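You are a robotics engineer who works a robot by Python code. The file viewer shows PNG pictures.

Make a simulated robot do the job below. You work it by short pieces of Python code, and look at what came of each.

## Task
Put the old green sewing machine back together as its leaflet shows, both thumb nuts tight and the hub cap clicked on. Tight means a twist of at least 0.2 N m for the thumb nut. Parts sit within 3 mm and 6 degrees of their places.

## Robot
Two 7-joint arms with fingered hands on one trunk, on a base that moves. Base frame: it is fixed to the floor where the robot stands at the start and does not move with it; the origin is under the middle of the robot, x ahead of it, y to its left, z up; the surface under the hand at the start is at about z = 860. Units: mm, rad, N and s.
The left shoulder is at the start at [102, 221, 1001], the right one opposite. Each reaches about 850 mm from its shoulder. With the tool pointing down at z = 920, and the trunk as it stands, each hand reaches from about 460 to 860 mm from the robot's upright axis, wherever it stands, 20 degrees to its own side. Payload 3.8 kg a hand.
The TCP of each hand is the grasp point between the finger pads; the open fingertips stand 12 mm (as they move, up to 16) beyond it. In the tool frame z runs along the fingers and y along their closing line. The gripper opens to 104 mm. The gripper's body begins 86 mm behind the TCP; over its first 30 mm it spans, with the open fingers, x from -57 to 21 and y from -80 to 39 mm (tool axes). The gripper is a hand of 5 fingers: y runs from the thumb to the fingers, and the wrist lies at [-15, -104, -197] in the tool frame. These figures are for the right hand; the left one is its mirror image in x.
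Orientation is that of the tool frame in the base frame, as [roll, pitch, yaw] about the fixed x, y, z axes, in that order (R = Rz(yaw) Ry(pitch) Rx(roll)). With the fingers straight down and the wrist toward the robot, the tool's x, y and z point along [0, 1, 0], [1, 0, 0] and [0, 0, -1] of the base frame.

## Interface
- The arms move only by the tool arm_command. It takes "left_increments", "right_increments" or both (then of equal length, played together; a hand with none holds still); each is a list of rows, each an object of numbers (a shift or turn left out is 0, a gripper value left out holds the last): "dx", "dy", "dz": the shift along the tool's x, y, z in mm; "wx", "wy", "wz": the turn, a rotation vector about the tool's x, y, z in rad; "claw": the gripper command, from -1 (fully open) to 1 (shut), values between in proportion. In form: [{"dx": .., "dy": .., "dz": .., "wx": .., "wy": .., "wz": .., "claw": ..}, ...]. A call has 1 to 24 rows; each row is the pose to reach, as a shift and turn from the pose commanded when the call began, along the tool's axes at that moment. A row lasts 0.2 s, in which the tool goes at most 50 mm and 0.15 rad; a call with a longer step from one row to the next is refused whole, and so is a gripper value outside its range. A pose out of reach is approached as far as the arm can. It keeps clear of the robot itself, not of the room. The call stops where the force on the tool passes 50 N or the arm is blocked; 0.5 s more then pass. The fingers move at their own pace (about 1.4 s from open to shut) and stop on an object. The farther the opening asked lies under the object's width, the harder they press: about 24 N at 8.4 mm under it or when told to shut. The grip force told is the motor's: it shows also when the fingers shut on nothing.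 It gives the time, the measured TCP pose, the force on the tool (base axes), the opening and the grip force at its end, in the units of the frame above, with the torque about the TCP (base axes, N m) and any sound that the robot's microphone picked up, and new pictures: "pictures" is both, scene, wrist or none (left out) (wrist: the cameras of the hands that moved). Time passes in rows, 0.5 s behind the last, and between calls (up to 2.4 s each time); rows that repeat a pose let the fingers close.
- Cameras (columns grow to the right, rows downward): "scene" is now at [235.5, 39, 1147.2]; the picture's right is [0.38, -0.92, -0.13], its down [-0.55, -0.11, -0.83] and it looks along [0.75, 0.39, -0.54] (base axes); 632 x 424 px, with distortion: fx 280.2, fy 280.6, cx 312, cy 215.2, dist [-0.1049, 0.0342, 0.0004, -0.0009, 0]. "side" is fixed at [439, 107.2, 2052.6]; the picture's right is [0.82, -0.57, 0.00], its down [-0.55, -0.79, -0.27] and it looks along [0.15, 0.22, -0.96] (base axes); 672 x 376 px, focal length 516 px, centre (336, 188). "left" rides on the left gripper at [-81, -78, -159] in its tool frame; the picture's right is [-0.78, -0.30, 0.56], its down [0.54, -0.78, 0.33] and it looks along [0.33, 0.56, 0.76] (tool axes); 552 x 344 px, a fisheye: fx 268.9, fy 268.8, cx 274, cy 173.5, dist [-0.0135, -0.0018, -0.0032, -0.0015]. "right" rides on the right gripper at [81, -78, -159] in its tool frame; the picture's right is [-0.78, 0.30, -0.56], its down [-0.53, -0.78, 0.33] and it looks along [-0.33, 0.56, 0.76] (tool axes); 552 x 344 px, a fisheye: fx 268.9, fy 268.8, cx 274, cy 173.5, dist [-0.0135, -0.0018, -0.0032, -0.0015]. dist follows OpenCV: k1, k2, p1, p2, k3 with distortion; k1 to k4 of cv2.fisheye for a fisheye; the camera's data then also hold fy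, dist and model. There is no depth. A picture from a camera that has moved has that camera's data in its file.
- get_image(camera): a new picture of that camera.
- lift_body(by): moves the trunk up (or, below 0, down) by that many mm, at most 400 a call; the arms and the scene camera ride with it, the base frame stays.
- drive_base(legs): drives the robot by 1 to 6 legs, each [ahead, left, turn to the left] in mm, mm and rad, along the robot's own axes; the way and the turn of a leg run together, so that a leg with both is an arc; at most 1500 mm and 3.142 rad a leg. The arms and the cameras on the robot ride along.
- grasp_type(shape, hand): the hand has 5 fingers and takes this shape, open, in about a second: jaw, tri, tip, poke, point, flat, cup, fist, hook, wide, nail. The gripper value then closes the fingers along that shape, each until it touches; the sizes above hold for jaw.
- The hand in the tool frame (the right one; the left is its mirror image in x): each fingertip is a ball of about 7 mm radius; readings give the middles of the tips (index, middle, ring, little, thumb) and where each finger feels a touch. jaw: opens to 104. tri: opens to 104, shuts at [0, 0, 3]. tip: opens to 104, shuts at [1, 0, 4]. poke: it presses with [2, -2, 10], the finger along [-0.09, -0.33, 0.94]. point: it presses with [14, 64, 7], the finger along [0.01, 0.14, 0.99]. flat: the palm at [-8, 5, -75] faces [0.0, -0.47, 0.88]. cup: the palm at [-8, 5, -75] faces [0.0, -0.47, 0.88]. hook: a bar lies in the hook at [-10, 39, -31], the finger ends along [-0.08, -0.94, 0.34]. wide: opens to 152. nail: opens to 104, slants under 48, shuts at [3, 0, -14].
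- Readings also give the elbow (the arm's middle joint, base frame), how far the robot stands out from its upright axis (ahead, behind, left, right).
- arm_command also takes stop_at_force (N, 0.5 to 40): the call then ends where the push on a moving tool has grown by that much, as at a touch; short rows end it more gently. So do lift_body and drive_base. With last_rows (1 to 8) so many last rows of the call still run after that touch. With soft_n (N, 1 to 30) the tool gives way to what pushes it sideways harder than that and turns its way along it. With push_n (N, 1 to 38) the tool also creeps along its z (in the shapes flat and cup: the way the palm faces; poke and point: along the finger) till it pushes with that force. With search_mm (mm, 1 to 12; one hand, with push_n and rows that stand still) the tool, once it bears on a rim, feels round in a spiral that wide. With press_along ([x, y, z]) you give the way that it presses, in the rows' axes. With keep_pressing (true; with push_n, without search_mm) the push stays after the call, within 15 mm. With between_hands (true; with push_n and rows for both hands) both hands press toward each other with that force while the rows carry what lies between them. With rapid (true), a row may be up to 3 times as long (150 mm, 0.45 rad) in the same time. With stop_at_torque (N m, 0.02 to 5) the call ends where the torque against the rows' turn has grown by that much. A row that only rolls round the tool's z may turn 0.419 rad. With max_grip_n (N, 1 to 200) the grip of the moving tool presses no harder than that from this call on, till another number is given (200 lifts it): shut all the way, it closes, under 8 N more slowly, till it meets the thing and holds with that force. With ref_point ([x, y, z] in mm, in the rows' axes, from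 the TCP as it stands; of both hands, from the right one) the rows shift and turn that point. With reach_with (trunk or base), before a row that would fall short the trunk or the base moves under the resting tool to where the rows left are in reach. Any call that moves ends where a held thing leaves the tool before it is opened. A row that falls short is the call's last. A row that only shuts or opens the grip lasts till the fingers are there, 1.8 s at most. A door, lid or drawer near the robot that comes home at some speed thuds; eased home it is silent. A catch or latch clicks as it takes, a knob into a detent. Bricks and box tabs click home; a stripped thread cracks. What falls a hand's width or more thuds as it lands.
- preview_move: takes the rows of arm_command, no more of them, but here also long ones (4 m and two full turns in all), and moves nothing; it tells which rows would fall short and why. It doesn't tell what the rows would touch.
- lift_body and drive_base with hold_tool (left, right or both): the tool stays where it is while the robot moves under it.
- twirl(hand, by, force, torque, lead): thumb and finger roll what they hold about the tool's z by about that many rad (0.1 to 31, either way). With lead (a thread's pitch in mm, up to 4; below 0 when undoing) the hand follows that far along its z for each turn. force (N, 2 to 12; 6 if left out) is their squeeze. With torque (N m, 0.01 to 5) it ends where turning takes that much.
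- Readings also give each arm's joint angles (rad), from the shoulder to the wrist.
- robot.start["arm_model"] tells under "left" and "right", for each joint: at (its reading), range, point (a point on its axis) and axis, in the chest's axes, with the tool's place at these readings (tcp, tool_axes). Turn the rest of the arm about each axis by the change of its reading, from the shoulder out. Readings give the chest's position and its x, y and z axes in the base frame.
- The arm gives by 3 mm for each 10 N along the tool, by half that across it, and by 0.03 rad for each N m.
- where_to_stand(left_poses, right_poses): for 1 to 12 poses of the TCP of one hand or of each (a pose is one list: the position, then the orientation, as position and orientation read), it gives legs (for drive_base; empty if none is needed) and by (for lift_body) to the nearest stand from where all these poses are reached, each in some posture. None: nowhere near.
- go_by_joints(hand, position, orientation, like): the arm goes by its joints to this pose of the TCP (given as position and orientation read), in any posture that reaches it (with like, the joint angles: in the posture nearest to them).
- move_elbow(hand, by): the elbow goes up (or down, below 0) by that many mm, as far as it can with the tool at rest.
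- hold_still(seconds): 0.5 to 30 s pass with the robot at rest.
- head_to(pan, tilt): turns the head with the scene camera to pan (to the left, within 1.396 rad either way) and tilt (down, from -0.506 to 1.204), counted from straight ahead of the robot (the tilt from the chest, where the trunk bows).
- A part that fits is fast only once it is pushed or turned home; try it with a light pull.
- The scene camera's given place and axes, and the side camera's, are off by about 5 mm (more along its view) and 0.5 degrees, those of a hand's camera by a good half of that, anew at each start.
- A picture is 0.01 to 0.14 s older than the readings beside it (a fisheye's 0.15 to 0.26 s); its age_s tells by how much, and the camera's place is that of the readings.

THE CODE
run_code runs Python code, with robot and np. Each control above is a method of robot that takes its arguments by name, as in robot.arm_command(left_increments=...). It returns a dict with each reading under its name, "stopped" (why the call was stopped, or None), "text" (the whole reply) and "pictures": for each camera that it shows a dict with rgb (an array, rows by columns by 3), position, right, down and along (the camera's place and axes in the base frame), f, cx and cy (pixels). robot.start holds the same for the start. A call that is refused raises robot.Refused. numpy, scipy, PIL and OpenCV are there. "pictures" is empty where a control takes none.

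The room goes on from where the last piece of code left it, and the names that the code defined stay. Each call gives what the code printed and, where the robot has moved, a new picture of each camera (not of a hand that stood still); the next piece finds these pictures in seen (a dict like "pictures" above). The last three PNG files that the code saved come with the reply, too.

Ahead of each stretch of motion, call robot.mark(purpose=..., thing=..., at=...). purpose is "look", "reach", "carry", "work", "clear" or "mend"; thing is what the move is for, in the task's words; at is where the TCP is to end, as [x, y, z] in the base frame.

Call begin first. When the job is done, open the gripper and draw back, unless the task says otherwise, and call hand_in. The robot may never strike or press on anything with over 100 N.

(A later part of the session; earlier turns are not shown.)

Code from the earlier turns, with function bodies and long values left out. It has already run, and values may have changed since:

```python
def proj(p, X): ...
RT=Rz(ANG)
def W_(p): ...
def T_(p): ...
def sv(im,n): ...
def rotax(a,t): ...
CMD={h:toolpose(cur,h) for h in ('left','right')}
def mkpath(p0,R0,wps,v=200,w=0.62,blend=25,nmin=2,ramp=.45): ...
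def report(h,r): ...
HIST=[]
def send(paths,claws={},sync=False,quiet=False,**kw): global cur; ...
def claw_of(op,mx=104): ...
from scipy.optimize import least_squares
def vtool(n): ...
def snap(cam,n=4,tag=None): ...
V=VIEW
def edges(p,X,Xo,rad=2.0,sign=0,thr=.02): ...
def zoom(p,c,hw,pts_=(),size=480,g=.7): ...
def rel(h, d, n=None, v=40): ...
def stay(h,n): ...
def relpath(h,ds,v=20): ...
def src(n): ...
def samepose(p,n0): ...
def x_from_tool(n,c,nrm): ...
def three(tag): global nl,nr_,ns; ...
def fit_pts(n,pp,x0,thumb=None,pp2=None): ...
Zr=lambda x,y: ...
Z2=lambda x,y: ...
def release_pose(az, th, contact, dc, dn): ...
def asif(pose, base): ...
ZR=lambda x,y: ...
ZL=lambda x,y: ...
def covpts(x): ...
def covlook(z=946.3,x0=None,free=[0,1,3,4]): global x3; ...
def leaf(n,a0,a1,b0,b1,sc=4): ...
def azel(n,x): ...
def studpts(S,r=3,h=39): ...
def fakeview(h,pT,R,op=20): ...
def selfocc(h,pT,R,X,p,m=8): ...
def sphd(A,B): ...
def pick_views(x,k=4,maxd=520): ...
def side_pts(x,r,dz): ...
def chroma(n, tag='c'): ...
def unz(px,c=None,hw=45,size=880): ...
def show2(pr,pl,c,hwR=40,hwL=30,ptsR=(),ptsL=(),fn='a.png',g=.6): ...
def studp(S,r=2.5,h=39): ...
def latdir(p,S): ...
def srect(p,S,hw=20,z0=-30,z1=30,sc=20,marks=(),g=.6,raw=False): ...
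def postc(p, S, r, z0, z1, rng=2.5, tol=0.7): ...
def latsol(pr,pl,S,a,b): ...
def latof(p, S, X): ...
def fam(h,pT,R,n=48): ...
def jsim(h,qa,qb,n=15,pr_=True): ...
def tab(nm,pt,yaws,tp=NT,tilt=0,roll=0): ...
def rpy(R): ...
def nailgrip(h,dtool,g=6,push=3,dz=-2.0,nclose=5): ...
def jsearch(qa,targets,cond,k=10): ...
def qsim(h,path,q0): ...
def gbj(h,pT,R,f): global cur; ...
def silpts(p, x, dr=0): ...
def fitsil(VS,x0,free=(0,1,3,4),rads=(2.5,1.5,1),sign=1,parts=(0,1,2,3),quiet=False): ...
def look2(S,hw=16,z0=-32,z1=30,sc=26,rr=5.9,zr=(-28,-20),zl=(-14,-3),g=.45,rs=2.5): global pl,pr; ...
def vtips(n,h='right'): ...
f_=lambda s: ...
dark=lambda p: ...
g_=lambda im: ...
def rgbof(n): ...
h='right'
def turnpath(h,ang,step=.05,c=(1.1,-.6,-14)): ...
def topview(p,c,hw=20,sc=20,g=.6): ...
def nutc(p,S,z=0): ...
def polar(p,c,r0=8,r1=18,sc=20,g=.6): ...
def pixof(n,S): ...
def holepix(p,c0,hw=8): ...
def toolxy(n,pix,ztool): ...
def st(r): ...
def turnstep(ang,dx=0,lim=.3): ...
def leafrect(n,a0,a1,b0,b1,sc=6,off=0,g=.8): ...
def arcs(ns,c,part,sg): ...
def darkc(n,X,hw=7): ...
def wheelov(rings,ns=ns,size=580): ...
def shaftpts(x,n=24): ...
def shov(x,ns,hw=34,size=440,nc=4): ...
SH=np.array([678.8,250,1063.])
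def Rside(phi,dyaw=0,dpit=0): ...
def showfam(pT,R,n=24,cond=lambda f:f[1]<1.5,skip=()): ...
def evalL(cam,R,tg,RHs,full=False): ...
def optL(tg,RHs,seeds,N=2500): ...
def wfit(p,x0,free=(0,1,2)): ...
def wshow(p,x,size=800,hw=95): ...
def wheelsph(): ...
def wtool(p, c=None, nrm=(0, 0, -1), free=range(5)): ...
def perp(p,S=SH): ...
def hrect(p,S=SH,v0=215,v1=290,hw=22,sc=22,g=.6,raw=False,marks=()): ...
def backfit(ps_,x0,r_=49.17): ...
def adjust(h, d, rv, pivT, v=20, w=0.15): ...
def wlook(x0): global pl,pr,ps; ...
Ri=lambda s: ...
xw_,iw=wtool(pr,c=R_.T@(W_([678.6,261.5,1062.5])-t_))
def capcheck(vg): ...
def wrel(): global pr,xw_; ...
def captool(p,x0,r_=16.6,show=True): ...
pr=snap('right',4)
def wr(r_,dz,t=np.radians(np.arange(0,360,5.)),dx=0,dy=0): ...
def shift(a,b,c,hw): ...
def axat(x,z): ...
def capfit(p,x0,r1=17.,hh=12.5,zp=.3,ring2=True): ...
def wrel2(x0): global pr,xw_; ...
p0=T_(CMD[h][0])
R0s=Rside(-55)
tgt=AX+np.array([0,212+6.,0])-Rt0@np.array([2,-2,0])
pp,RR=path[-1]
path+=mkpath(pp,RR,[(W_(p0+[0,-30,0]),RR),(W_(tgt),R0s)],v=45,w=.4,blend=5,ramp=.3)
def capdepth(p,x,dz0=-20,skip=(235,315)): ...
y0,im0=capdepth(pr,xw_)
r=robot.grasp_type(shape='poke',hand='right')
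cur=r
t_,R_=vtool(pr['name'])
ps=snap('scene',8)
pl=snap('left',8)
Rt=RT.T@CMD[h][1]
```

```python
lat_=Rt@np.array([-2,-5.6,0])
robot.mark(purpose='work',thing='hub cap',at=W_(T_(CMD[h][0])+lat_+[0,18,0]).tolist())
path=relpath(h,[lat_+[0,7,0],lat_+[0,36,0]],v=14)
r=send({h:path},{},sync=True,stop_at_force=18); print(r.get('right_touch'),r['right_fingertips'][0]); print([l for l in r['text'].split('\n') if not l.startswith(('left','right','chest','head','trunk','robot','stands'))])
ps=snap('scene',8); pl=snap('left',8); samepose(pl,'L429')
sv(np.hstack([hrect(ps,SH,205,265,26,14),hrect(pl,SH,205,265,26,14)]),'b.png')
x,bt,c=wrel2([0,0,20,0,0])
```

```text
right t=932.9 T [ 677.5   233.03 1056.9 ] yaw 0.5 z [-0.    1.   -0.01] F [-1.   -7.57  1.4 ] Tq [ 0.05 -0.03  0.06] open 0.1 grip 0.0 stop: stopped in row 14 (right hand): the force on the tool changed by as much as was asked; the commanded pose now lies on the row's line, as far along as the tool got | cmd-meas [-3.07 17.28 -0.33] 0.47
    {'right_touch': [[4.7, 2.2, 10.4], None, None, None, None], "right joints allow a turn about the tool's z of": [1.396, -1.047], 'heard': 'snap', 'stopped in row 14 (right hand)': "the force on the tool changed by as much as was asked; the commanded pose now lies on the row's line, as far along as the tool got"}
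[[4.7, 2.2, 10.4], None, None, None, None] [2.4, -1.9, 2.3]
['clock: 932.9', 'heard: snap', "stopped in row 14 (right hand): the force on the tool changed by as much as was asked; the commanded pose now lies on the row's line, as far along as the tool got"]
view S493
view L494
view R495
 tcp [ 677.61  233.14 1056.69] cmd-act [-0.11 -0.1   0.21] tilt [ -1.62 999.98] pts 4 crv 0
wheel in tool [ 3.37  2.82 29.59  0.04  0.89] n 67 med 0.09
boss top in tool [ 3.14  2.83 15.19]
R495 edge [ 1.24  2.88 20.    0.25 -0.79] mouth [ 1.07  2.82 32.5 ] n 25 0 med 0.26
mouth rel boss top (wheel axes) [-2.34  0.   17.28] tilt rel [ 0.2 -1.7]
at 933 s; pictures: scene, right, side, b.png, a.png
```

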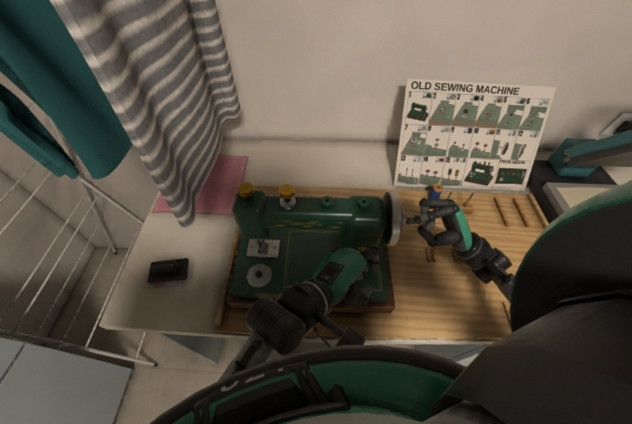

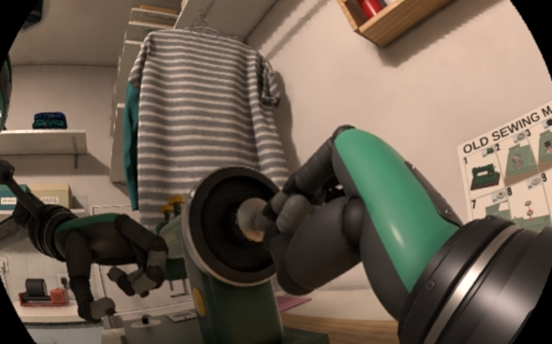

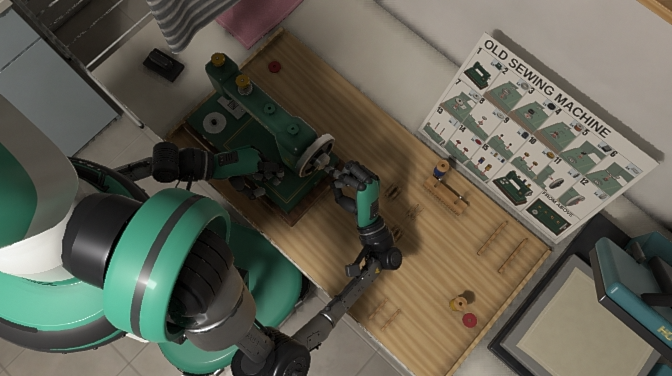

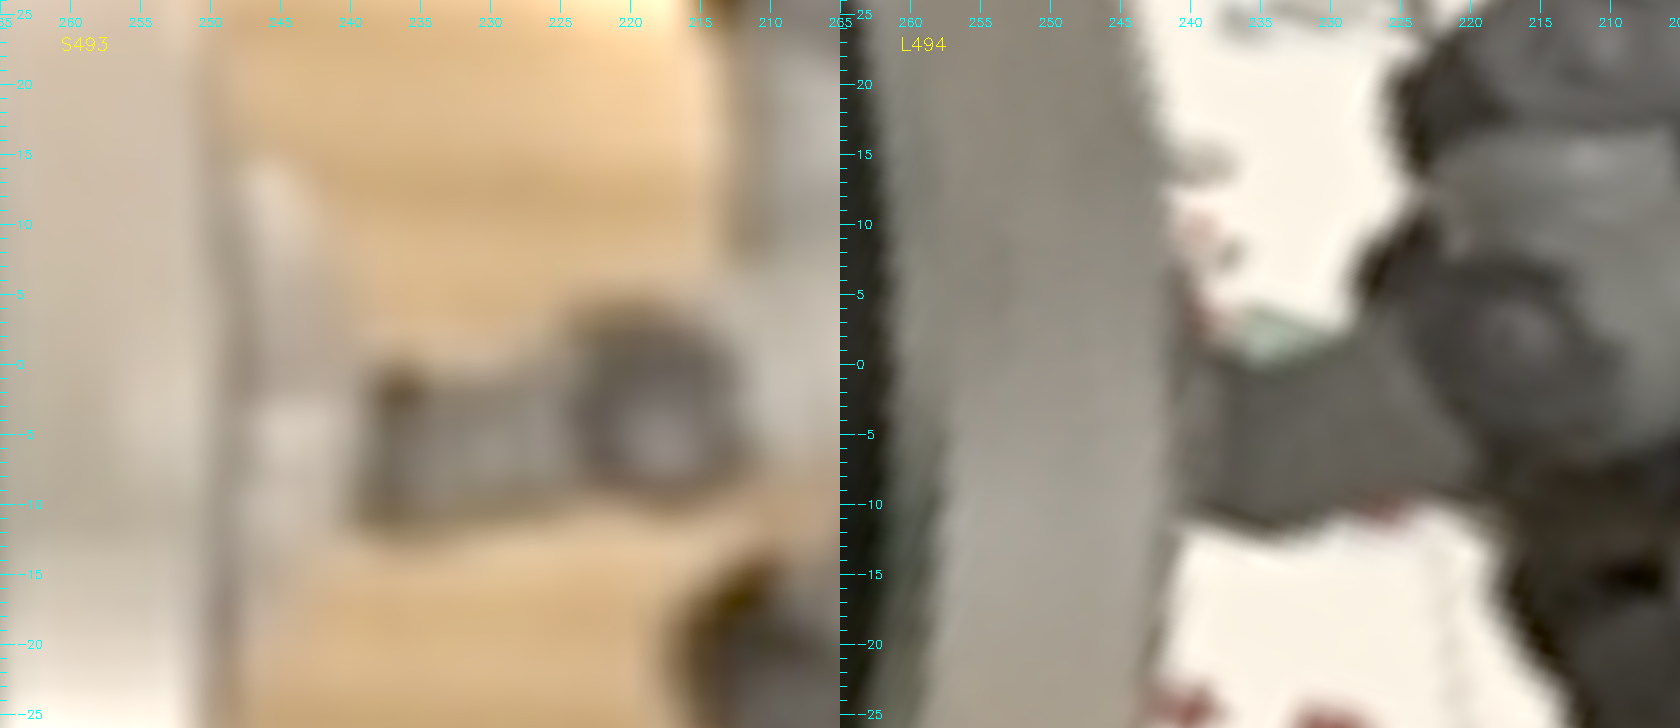

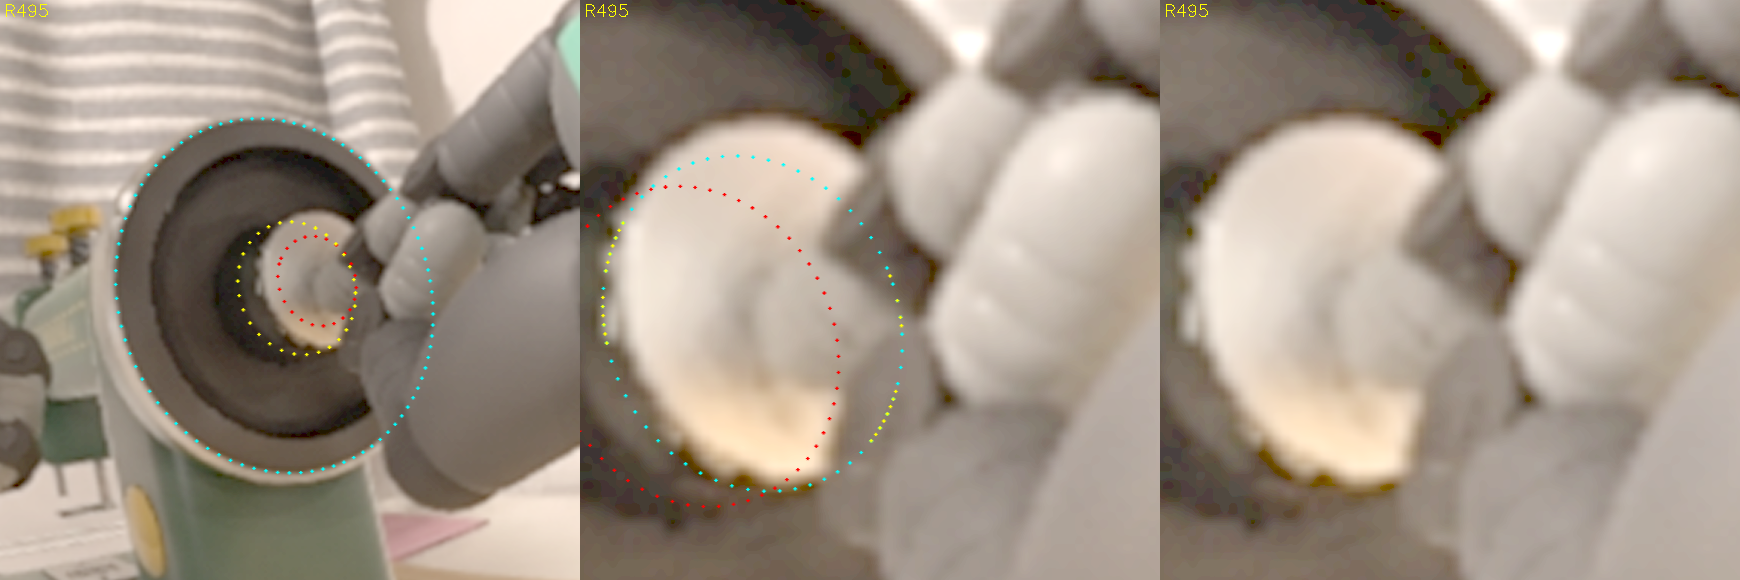

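```python
Rt=RT.T@CMD[h][1]; lat_=Rt@np.array([3.0,2.9,0]); print(lat_)
robot.mark(purpose='reach',thing='hub cap',at=W_(T_(CMD[h][0])+lat_+[0,13,0]).tolist())
path=relpath(h,[[0,-10,0],lat_+[0,-19,0]],v=35)
r=send({h:path},{},sync=True)
r=robot.grasp_type(shape='tri',hand='right'); cur=r; HIST.append(r); report(h,r); print(r['right_fingertips'])
x,bt,c=wrel2([0,0,20,0,0]); y1,im1=capdepth(pr,xw_,-17.5); sv(im1,'b.png')
```

```text
[-0.78  0.02  4.1 ]
right t=934.2 T [ 675.09  217.48 1060.  ] yaw 0.7 z [-0.    1.   -0.01] F [ 0.52 -0.43  0.2 ] Tq [ 0.01 -0.03 -0.05] open 0.1 grip 0.1 stop: None | cmd-meas [ 1.63 -3.43  1.  ] 0.13
    {"right joints allow a turn about the tool's z of": [1.396, -0.873]}
right t=935.1 T [ 675.17  217.36 1060.  ] yaw 0.4 z [ 0.    1.   -0.01] F [0.71 0.86 0.3 ] Tq [ 0.03 -0.01 -0.01] open 93.1 grip 0.1 stop: None | cmd-meas [-0.08  0.12  0.  ] 0.24
[[5.6, 50.3, 4.8], [-8.5, 52.4, 4.0], [-24.6, -7.1, -55.0], [-35.6, -7.8, -61.1], [-0.1, -56.2, 2.1]]
view R496
 tcp [ 675.36  217.59 1059.62] cmd-act [-0.26 -0.11  0.38] tilt [ -1.11 999.98] pts 3 crv 0
wheel in tool [ 0.11  1.51 45.32 -0.21  0.93] n 76 med 0.09
boss top in tool [-0.12  1.46 30.92]
R496 edge [  3.67  -2.6   20.   -10.19  -3.59] mouth [ 2.89 -0.4  32.28] n 38 0 med 0.16
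mouth rel boss top (wheel axes) [ 2.99 -1.86  1.4 ] tilt rel [-10.   -4.5]
R496 cap edge dz, r, y [-17.5   17.82   0.13] n 88 med 0.20
at 937 s; pictures: scene, right, side, a.png, b.png
```

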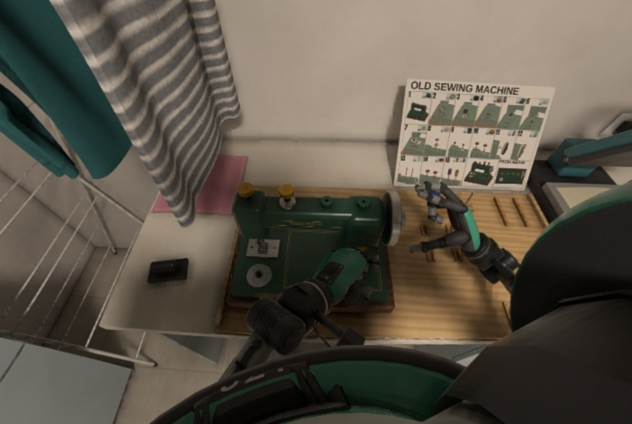

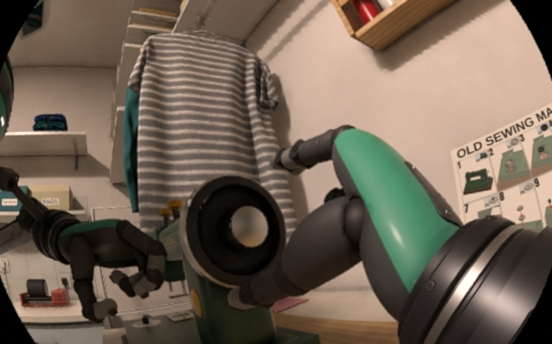

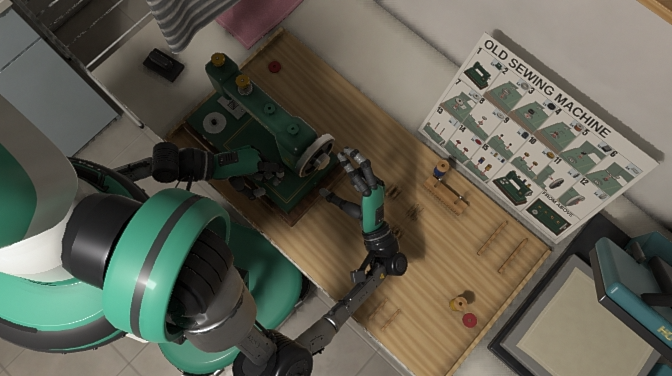

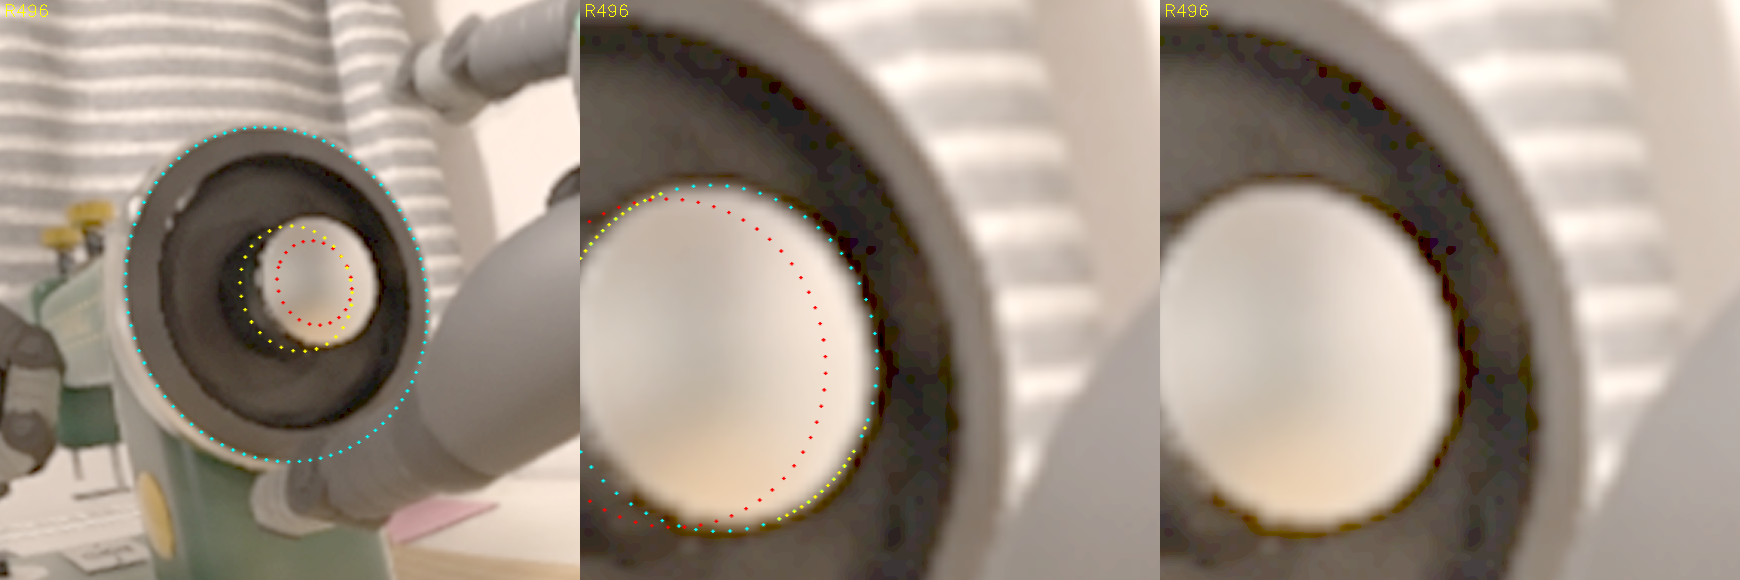

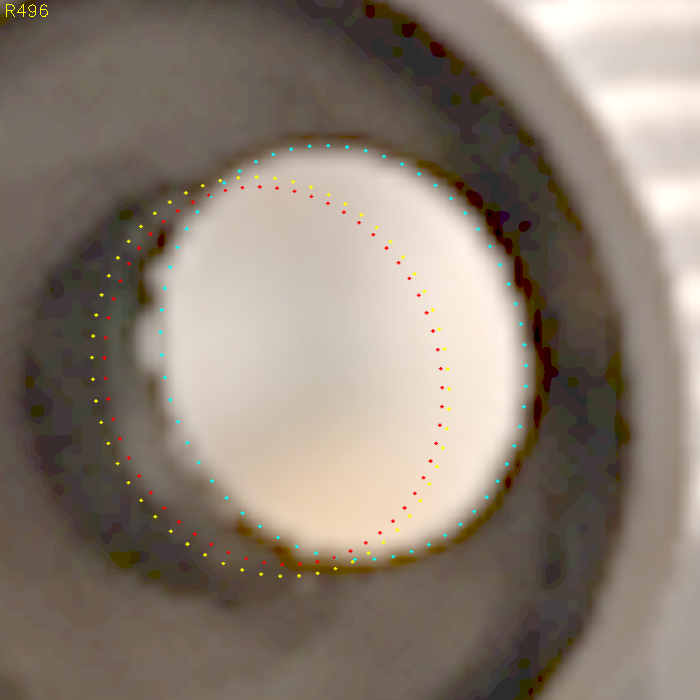

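```python
Rt=RT.T@CMD[h][1]; lat_=Rt@np.array([-.1,1.6,0])
path=relpath(h,[lat_+[0,14,0],lat_+[0,28,0]],v=30); n=len(path)
r=send({h:path},{h:claw_of(42)},sync=True,stop_at_force=5)
robot.mark(purpose='work',thing='hub cap',at=W_(T_(CMD[h][0])+[0,-5,0]).tolist())
r=send({h:stay(h,1)},{h:1.0},sync=True,max_grip_n=11); print(r.get('right_touch'))
x,bt,c=wrel2([0,0,-1,0,0]); y1,im1=capdepth(pr,xw_,-17.5); sv(im1,'b.png')
```

```text
right t=941.0 T [ 677.42  243.51 1060.1 ] yaw 0.4 z [ 0.    1.   -0.01] F [ 1.16  0.15 -0.3 ] Tq [0.01 0.01 0.05] open 40.0 grip 0.0 stop: None | cmd-meas [-1.32  1.98  1.15] 0.24
    {"right joints allow a turn about the tool's z of": [1.396, -5.061]}
right t=942.1 T [ 677.32  243.53 1059.8 ] yaw 0.6 z [-0.    1.   -0.01] F [0.43 0.11 0.1 ] Tq [ 0.02 -0.02 -0.04] open 29.9 grip 10.7 stop: None | cmd-meas [ 0.1  -0.02  0.3 ] 0.21
    {'left_mean force': [-0.13, -0.09, 0.3], 'right_mean force': [-0.07, -0.02, 0.08], 'right_touch': [[6.6, 16.7, 3.5], [-7.5, 16.8, 3.5], None, None, [0.0, -16.5, 3.3]], "right joints allow a turn about the tool's z of": [1.396, -5.061]}
[[6.6, 16.7, 3.5], [-7.5, 16.8, 3.5], None, None, [0.0, -16.5, 3.3]]
view R497
 tcp [ 677.01  244.22 1060.07] cmd-act [ 0.31 -0.69 -0.27] tilt [ -0.98 999.98] pts 4 crv 0
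wheel in tool [ 1.37 -0.72 18.13  0.12  0.49] n 66 med 0.10
boss top in tool [ 1.25 -0.69  3.73]
R497 edge [ 2.27 -1.48 -1.02  2.32 -5.02] mouth [ 1.17 -1.99 11.42] n 56 0 med 0.17
mouth rel boss top (wheel axes) [-0.14 -1.28  7.7 ] tilt rel [ 2.2 -5.5]
R497 cap edge dz, r, y [-17.2   17.75  -0.18] n 85 med 0.25
at 942 s; pictures: scene, right, side, a.png, b.png
```

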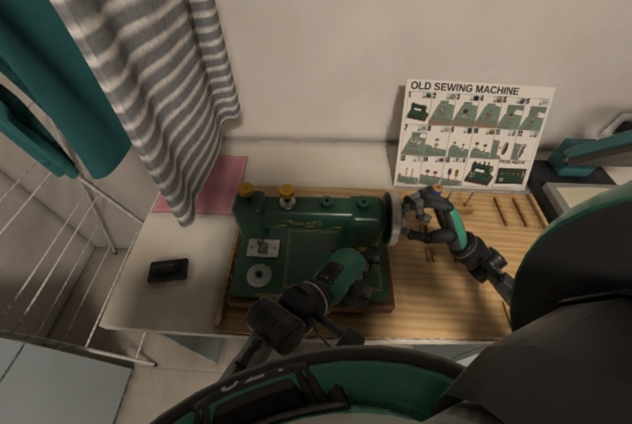

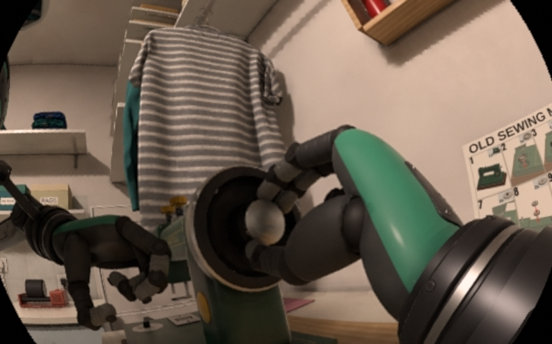

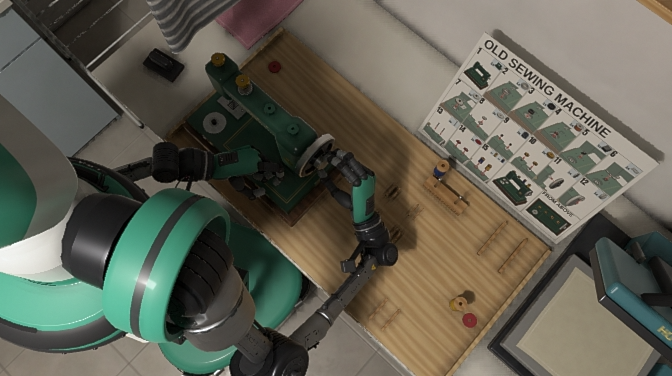

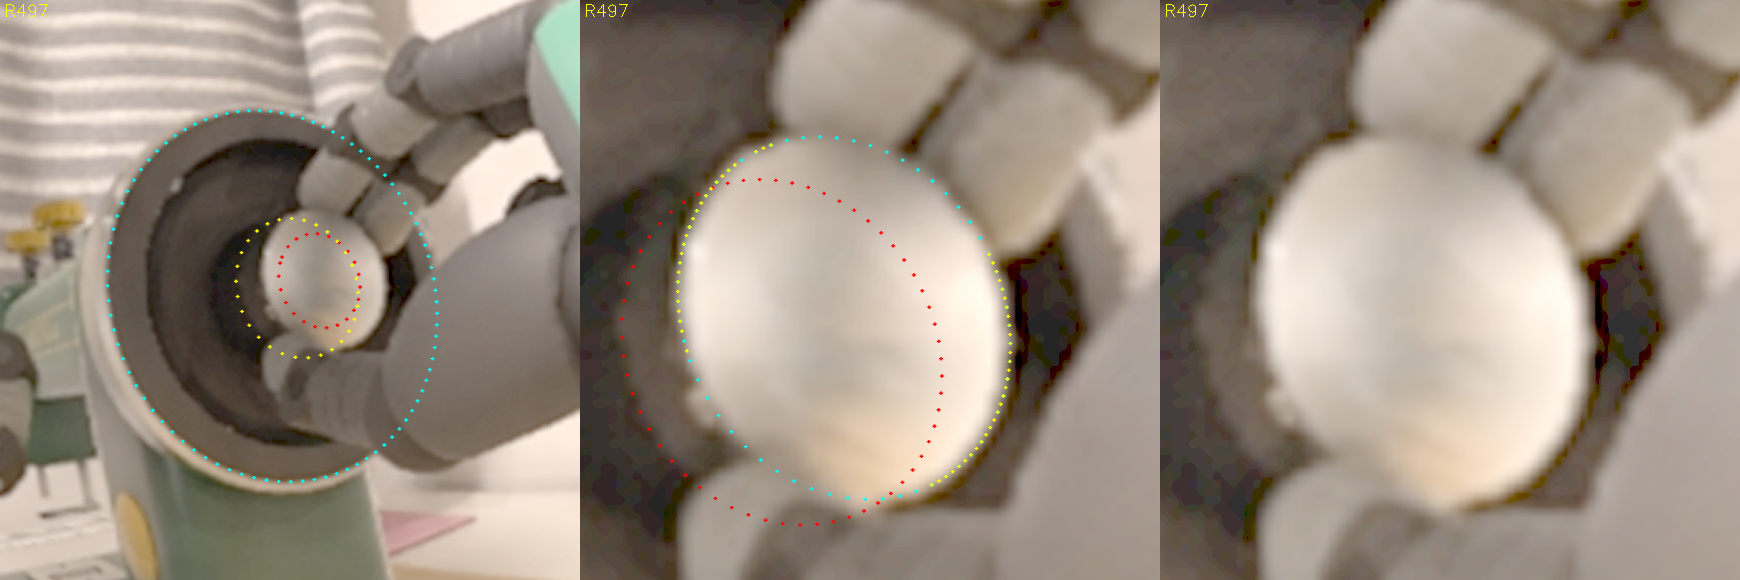

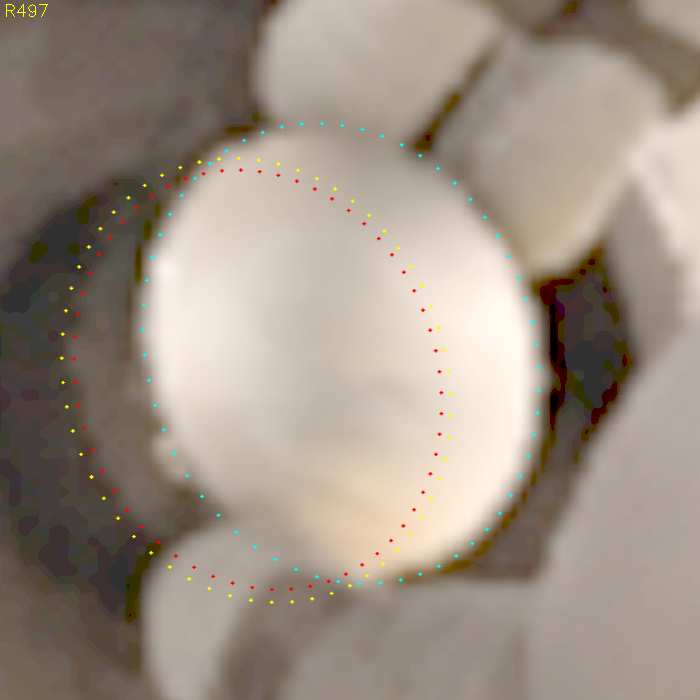

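```python
path=rel(h,[0,-7,0],5)
r=send({h:path},{},sync=True,stop_at_force=3); print(r.get('right_touch'),r.get('heard'))
x,bt,c=wrel2([0,0,2,0,0]); y1,im1=capdepth(pr,xw_,-17.5); sv(im1,'b.png')
t_,R_=vtool(pr['name']); print('wheel rim centre',T_(t_+R_@x[:3]))
```

```text
right t=943.6 T [ 677.25  237.81 1060.8 ] yaw 0.6 z [-0.    1.   -0.01] F [ 0.3   1.78 -0.5 ] Tq [ 0.   -0.03 -0.01] open 29.6 grip 11.3 stop: None | cmd-meas [ 0.07 -1.27 -1.  ] 0.0
    {'right_touch': [[6.7, 15.8, 3.6], [-7.3, 16.0, 4.2], None, None, [-0.1, -16.6, 1.9]], "right joints allow a turn about the tool's z of": [1.396, -4.189]}
[[6.7, 15.8, 3.6], [-7.3, 16.0, 4.2], None, None, [-0.1, -16.6, 1.9]] None
view R498
 tcp [ 676.94  238.34 1060.34] cmd-act [ 0.32 -0.53  0.46] tilt [ -0.83 999.97] pts 4 crv 0
wheel in tool [ 0.82 -0.35 17.81  0.66 -0.02] n 67 med 0.10
boss top in tool [ 0.83 -0.18  3.41]
R498 edge [ 0.64  1.11  1.98  5.18 -9.89] mouth [-1.51 -0.01 14.25] n 50 0 med 0.16
mouth rel boss top (wheel axes) [-2.33  0.3  10.83] tilt rel [ 4.5 -9.9]
R498 cap edge dz, r, y [-17.03  17.75  -0.48] n 74 med 0.28
wheel rim centre [ 676.05  256.15 1060.4 ]
at 944 s; pictures: scene, right, side, a.png, b.png
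```

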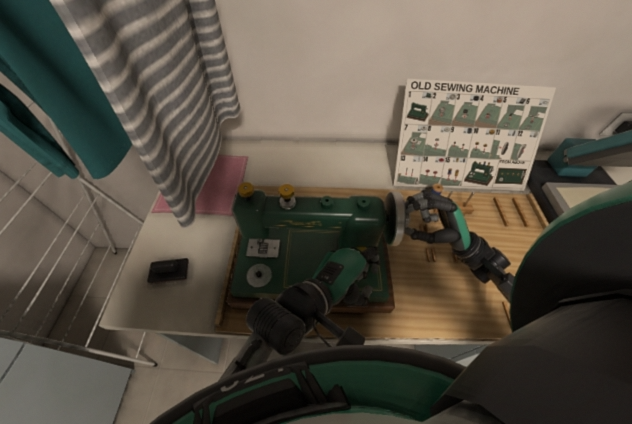

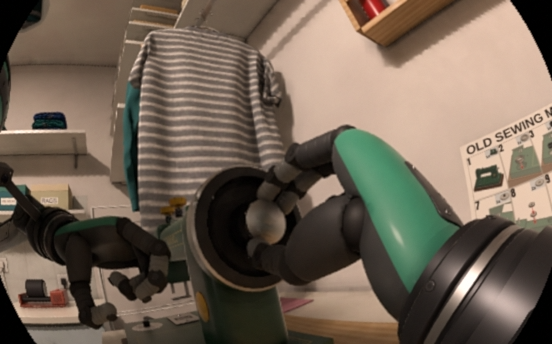

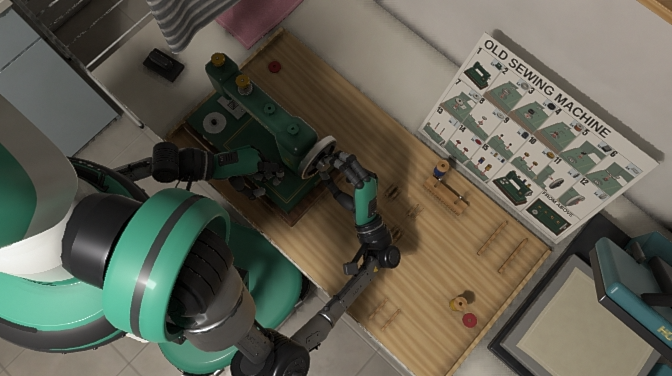

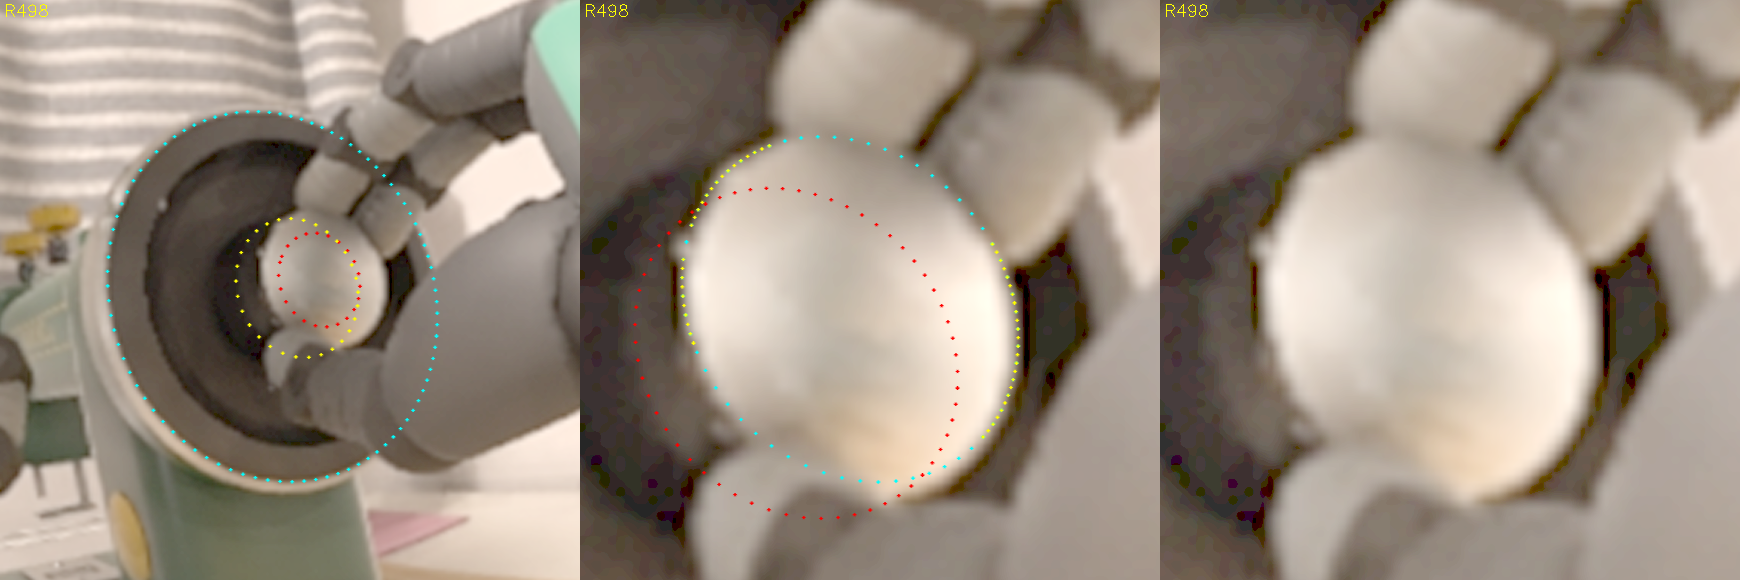

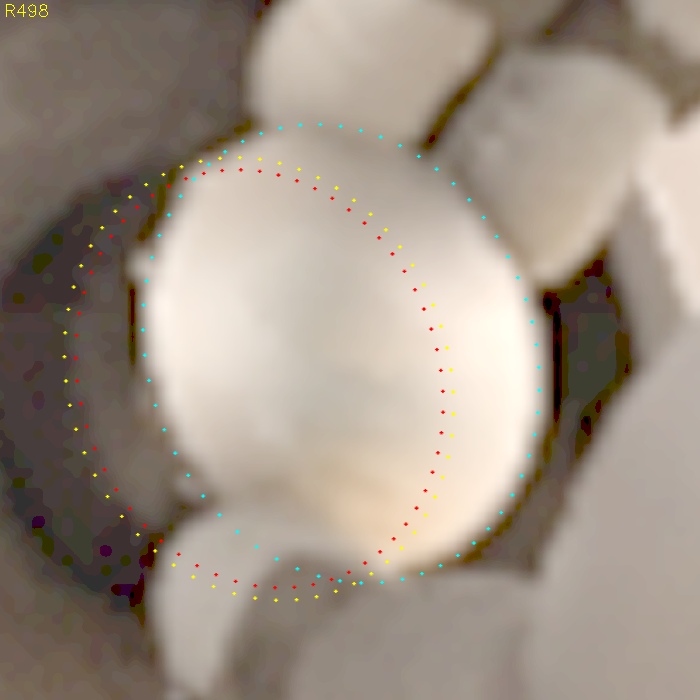

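```python
robot.mark(purpose='work',thing='handwheel',at=W_([677.3,245,1060.5]).tolist())
path=rel(h,[0,14,0],7)
r=send({h:path},{},sync=True,stop_at_force=6); print(r.get('right_touch'),r.get('heard'))
x,bt,c=wrel2([0,0,0,0,0]); y1,im1=capdepth(pr,xw_,-17.5)
t_,R_=vtool(pr['name']); print('wheel rim centre',T_(t_+R_@x[:3]))
pl=snap('left',8); samepose(pl,'L429'); ps=snap('scene',8)
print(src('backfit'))
for n in ('L492',pl['name']): print(n,backfit([V[n]],[678.5,279,1062,0,0]))
```

```text
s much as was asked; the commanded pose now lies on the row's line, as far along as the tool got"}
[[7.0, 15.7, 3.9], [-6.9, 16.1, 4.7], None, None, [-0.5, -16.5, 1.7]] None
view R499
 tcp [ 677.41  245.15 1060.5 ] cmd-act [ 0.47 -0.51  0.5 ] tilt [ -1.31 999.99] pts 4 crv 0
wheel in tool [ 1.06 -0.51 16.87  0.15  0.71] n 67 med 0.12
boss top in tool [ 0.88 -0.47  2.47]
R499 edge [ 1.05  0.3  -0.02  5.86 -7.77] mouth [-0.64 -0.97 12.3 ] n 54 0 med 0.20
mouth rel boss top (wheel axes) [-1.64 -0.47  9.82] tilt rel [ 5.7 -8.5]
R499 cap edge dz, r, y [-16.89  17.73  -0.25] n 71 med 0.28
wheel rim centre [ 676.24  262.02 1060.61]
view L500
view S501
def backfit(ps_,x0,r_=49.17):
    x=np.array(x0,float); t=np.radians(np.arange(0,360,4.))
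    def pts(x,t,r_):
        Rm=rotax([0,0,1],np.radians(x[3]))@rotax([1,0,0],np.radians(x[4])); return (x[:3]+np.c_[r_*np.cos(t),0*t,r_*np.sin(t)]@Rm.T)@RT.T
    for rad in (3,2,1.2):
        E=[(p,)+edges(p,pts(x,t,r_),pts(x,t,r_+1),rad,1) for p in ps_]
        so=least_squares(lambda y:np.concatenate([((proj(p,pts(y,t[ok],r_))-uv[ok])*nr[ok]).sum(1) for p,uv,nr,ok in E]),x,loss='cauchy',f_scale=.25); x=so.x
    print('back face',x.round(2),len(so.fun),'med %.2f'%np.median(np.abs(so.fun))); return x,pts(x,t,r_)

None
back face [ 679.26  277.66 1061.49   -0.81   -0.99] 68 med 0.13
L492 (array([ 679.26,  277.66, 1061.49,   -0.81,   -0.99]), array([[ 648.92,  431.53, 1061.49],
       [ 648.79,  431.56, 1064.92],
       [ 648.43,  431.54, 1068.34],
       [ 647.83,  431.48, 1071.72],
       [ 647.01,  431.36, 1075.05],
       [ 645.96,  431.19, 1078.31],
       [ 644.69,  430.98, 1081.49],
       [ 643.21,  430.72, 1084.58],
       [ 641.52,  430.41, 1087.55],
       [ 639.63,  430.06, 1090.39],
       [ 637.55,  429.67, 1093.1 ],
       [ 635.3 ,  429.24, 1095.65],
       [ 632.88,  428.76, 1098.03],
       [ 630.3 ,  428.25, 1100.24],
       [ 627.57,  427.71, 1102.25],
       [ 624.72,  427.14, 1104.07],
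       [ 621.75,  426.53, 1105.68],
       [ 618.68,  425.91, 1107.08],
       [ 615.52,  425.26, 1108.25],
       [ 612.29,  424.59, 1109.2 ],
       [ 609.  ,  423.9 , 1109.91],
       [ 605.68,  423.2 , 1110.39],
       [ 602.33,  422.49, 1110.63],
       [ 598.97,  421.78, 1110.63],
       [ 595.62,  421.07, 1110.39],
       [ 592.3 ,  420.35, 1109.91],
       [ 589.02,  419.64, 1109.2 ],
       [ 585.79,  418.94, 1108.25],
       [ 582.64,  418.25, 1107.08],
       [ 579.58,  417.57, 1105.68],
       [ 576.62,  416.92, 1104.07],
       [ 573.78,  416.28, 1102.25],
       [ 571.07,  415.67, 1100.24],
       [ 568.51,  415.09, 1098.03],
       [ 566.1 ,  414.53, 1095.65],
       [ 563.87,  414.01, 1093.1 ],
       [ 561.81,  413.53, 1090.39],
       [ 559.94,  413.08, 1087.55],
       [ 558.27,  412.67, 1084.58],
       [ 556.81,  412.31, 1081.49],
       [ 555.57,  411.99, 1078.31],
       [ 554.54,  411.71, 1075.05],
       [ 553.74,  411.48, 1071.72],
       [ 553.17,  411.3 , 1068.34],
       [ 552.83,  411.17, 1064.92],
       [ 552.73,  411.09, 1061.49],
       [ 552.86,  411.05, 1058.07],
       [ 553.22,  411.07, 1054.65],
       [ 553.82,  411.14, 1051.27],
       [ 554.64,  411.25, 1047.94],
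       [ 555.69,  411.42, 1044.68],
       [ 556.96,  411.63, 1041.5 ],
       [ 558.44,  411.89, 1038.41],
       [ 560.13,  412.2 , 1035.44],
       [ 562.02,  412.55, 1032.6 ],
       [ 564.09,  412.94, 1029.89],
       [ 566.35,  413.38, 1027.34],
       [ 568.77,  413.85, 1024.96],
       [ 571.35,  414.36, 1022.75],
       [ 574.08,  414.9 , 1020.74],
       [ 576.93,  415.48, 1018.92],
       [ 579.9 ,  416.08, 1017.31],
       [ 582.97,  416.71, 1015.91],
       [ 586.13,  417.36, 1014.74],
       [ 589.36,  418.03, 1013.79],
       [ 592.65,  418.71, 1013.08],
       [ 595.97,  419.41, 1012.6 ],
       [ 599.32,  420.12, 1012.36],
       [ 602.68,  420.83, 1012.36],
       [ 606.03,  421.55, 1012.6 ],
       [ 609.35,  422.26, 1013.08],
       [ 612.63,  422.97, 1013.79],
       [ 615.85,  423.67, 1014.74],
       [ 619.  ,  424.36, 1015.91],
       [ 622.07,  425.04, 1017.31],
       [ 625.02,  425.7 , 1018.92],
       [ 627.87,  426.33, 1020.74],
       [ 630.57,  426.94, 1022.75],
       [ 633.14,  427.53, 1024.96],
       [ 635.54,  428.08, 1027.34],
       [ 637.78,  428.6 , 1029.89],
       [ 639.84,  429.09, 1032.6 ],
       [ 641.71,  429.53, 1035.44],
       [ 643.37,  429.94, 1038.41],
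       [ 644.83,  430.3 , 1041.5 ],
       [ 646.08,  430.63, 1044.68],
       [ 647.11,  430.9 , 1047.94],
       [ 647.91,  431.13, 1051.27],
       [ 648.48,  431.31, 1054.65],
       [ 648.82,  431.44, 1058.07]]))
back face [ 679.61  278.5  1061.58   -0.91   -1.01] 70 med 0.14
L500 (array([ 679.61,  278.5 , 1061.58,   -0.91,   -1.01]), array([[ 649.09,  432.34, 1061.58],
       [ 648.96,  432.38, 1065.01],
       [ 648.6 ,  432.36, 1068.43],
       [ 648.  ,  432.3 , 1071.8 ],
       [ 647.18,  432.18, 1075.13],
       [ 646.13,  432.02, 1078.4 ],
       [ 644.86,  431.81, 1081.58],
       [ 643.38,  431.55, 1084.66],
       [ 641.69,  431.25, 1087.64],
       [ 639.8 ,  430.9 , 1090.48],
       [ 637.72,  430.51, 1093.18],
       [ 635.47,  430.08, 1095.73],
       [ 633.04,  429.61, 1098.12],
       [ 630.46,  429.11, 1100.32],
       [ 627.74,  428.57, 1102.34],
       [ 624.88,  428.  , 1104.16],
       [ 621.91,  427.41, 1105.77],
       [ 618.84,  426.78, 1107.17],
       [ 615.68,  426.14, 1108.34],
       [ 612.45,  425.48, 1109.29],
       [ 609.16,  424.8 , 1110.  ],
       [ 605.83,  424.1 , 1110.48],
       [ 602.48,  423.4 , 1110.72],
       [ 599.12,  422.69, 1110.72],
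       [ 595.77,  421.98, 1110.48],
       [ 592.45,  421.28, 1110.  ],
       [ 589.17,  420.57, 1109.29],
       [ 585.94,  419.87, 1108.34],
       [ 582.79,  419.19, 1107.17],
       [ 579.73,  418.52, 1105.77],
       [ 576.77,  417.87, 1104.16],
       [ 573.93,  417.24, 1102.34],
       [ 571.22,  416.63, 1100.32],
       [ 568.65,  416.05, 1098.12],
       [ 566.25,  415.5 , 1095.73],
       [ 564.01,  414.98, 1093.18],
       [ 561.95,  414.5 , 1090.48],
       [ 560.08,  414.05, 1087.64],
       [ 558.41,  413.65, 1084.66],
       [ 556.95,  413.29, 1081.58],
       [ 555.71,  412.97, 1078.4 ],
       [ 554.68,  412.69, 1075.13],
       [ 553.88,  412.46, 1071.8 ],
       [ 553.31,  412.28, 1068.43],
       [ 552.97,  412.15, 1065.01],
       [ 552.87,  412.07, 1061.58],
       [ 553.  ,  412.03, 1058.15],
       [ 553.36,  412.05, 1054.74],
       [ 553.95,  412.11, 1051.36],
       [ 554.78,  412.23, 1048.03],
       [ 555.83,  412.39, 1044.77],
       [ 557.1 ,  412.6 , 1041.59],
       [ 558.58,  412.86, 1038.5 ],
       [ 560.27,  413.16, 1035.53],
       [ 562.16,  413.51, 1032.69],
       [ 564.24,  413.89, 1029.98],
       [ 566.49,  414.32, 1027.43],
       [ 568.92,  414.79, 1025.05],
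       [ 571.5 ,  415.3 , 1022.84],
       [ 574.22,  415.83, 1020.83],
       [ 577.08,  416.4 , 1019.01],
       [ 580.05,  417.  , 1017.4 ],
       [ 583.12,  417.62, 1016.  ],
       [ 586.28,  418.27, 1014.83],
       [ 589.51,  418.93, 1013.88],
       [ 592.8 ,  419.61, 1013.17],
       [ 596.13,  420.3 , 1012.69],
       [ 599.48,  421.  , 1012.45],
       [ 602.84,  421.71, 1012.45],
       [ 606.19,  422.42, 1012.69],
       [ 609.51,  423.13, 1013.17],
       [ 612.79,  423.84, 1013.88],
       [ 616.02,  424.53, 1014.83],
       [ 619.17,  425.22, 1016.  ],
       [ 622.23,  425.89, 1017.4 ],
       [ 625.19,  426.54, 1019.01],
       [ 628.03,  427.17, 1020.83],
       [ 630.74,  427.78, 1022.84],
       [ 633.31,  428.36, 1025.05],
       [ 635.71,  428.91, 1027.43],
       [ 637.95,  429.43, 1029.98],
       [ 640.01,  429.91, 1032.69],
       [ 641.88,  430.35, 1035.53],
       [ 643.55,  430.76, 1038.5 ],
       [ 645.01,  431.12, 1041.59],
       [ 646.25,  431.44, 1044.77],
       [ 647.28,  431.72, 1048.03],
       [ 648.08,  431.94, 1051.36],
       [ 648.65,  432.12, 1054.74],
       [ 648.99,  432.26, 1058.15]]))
at 946 s; pictures: scene, right, side, a.png
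```

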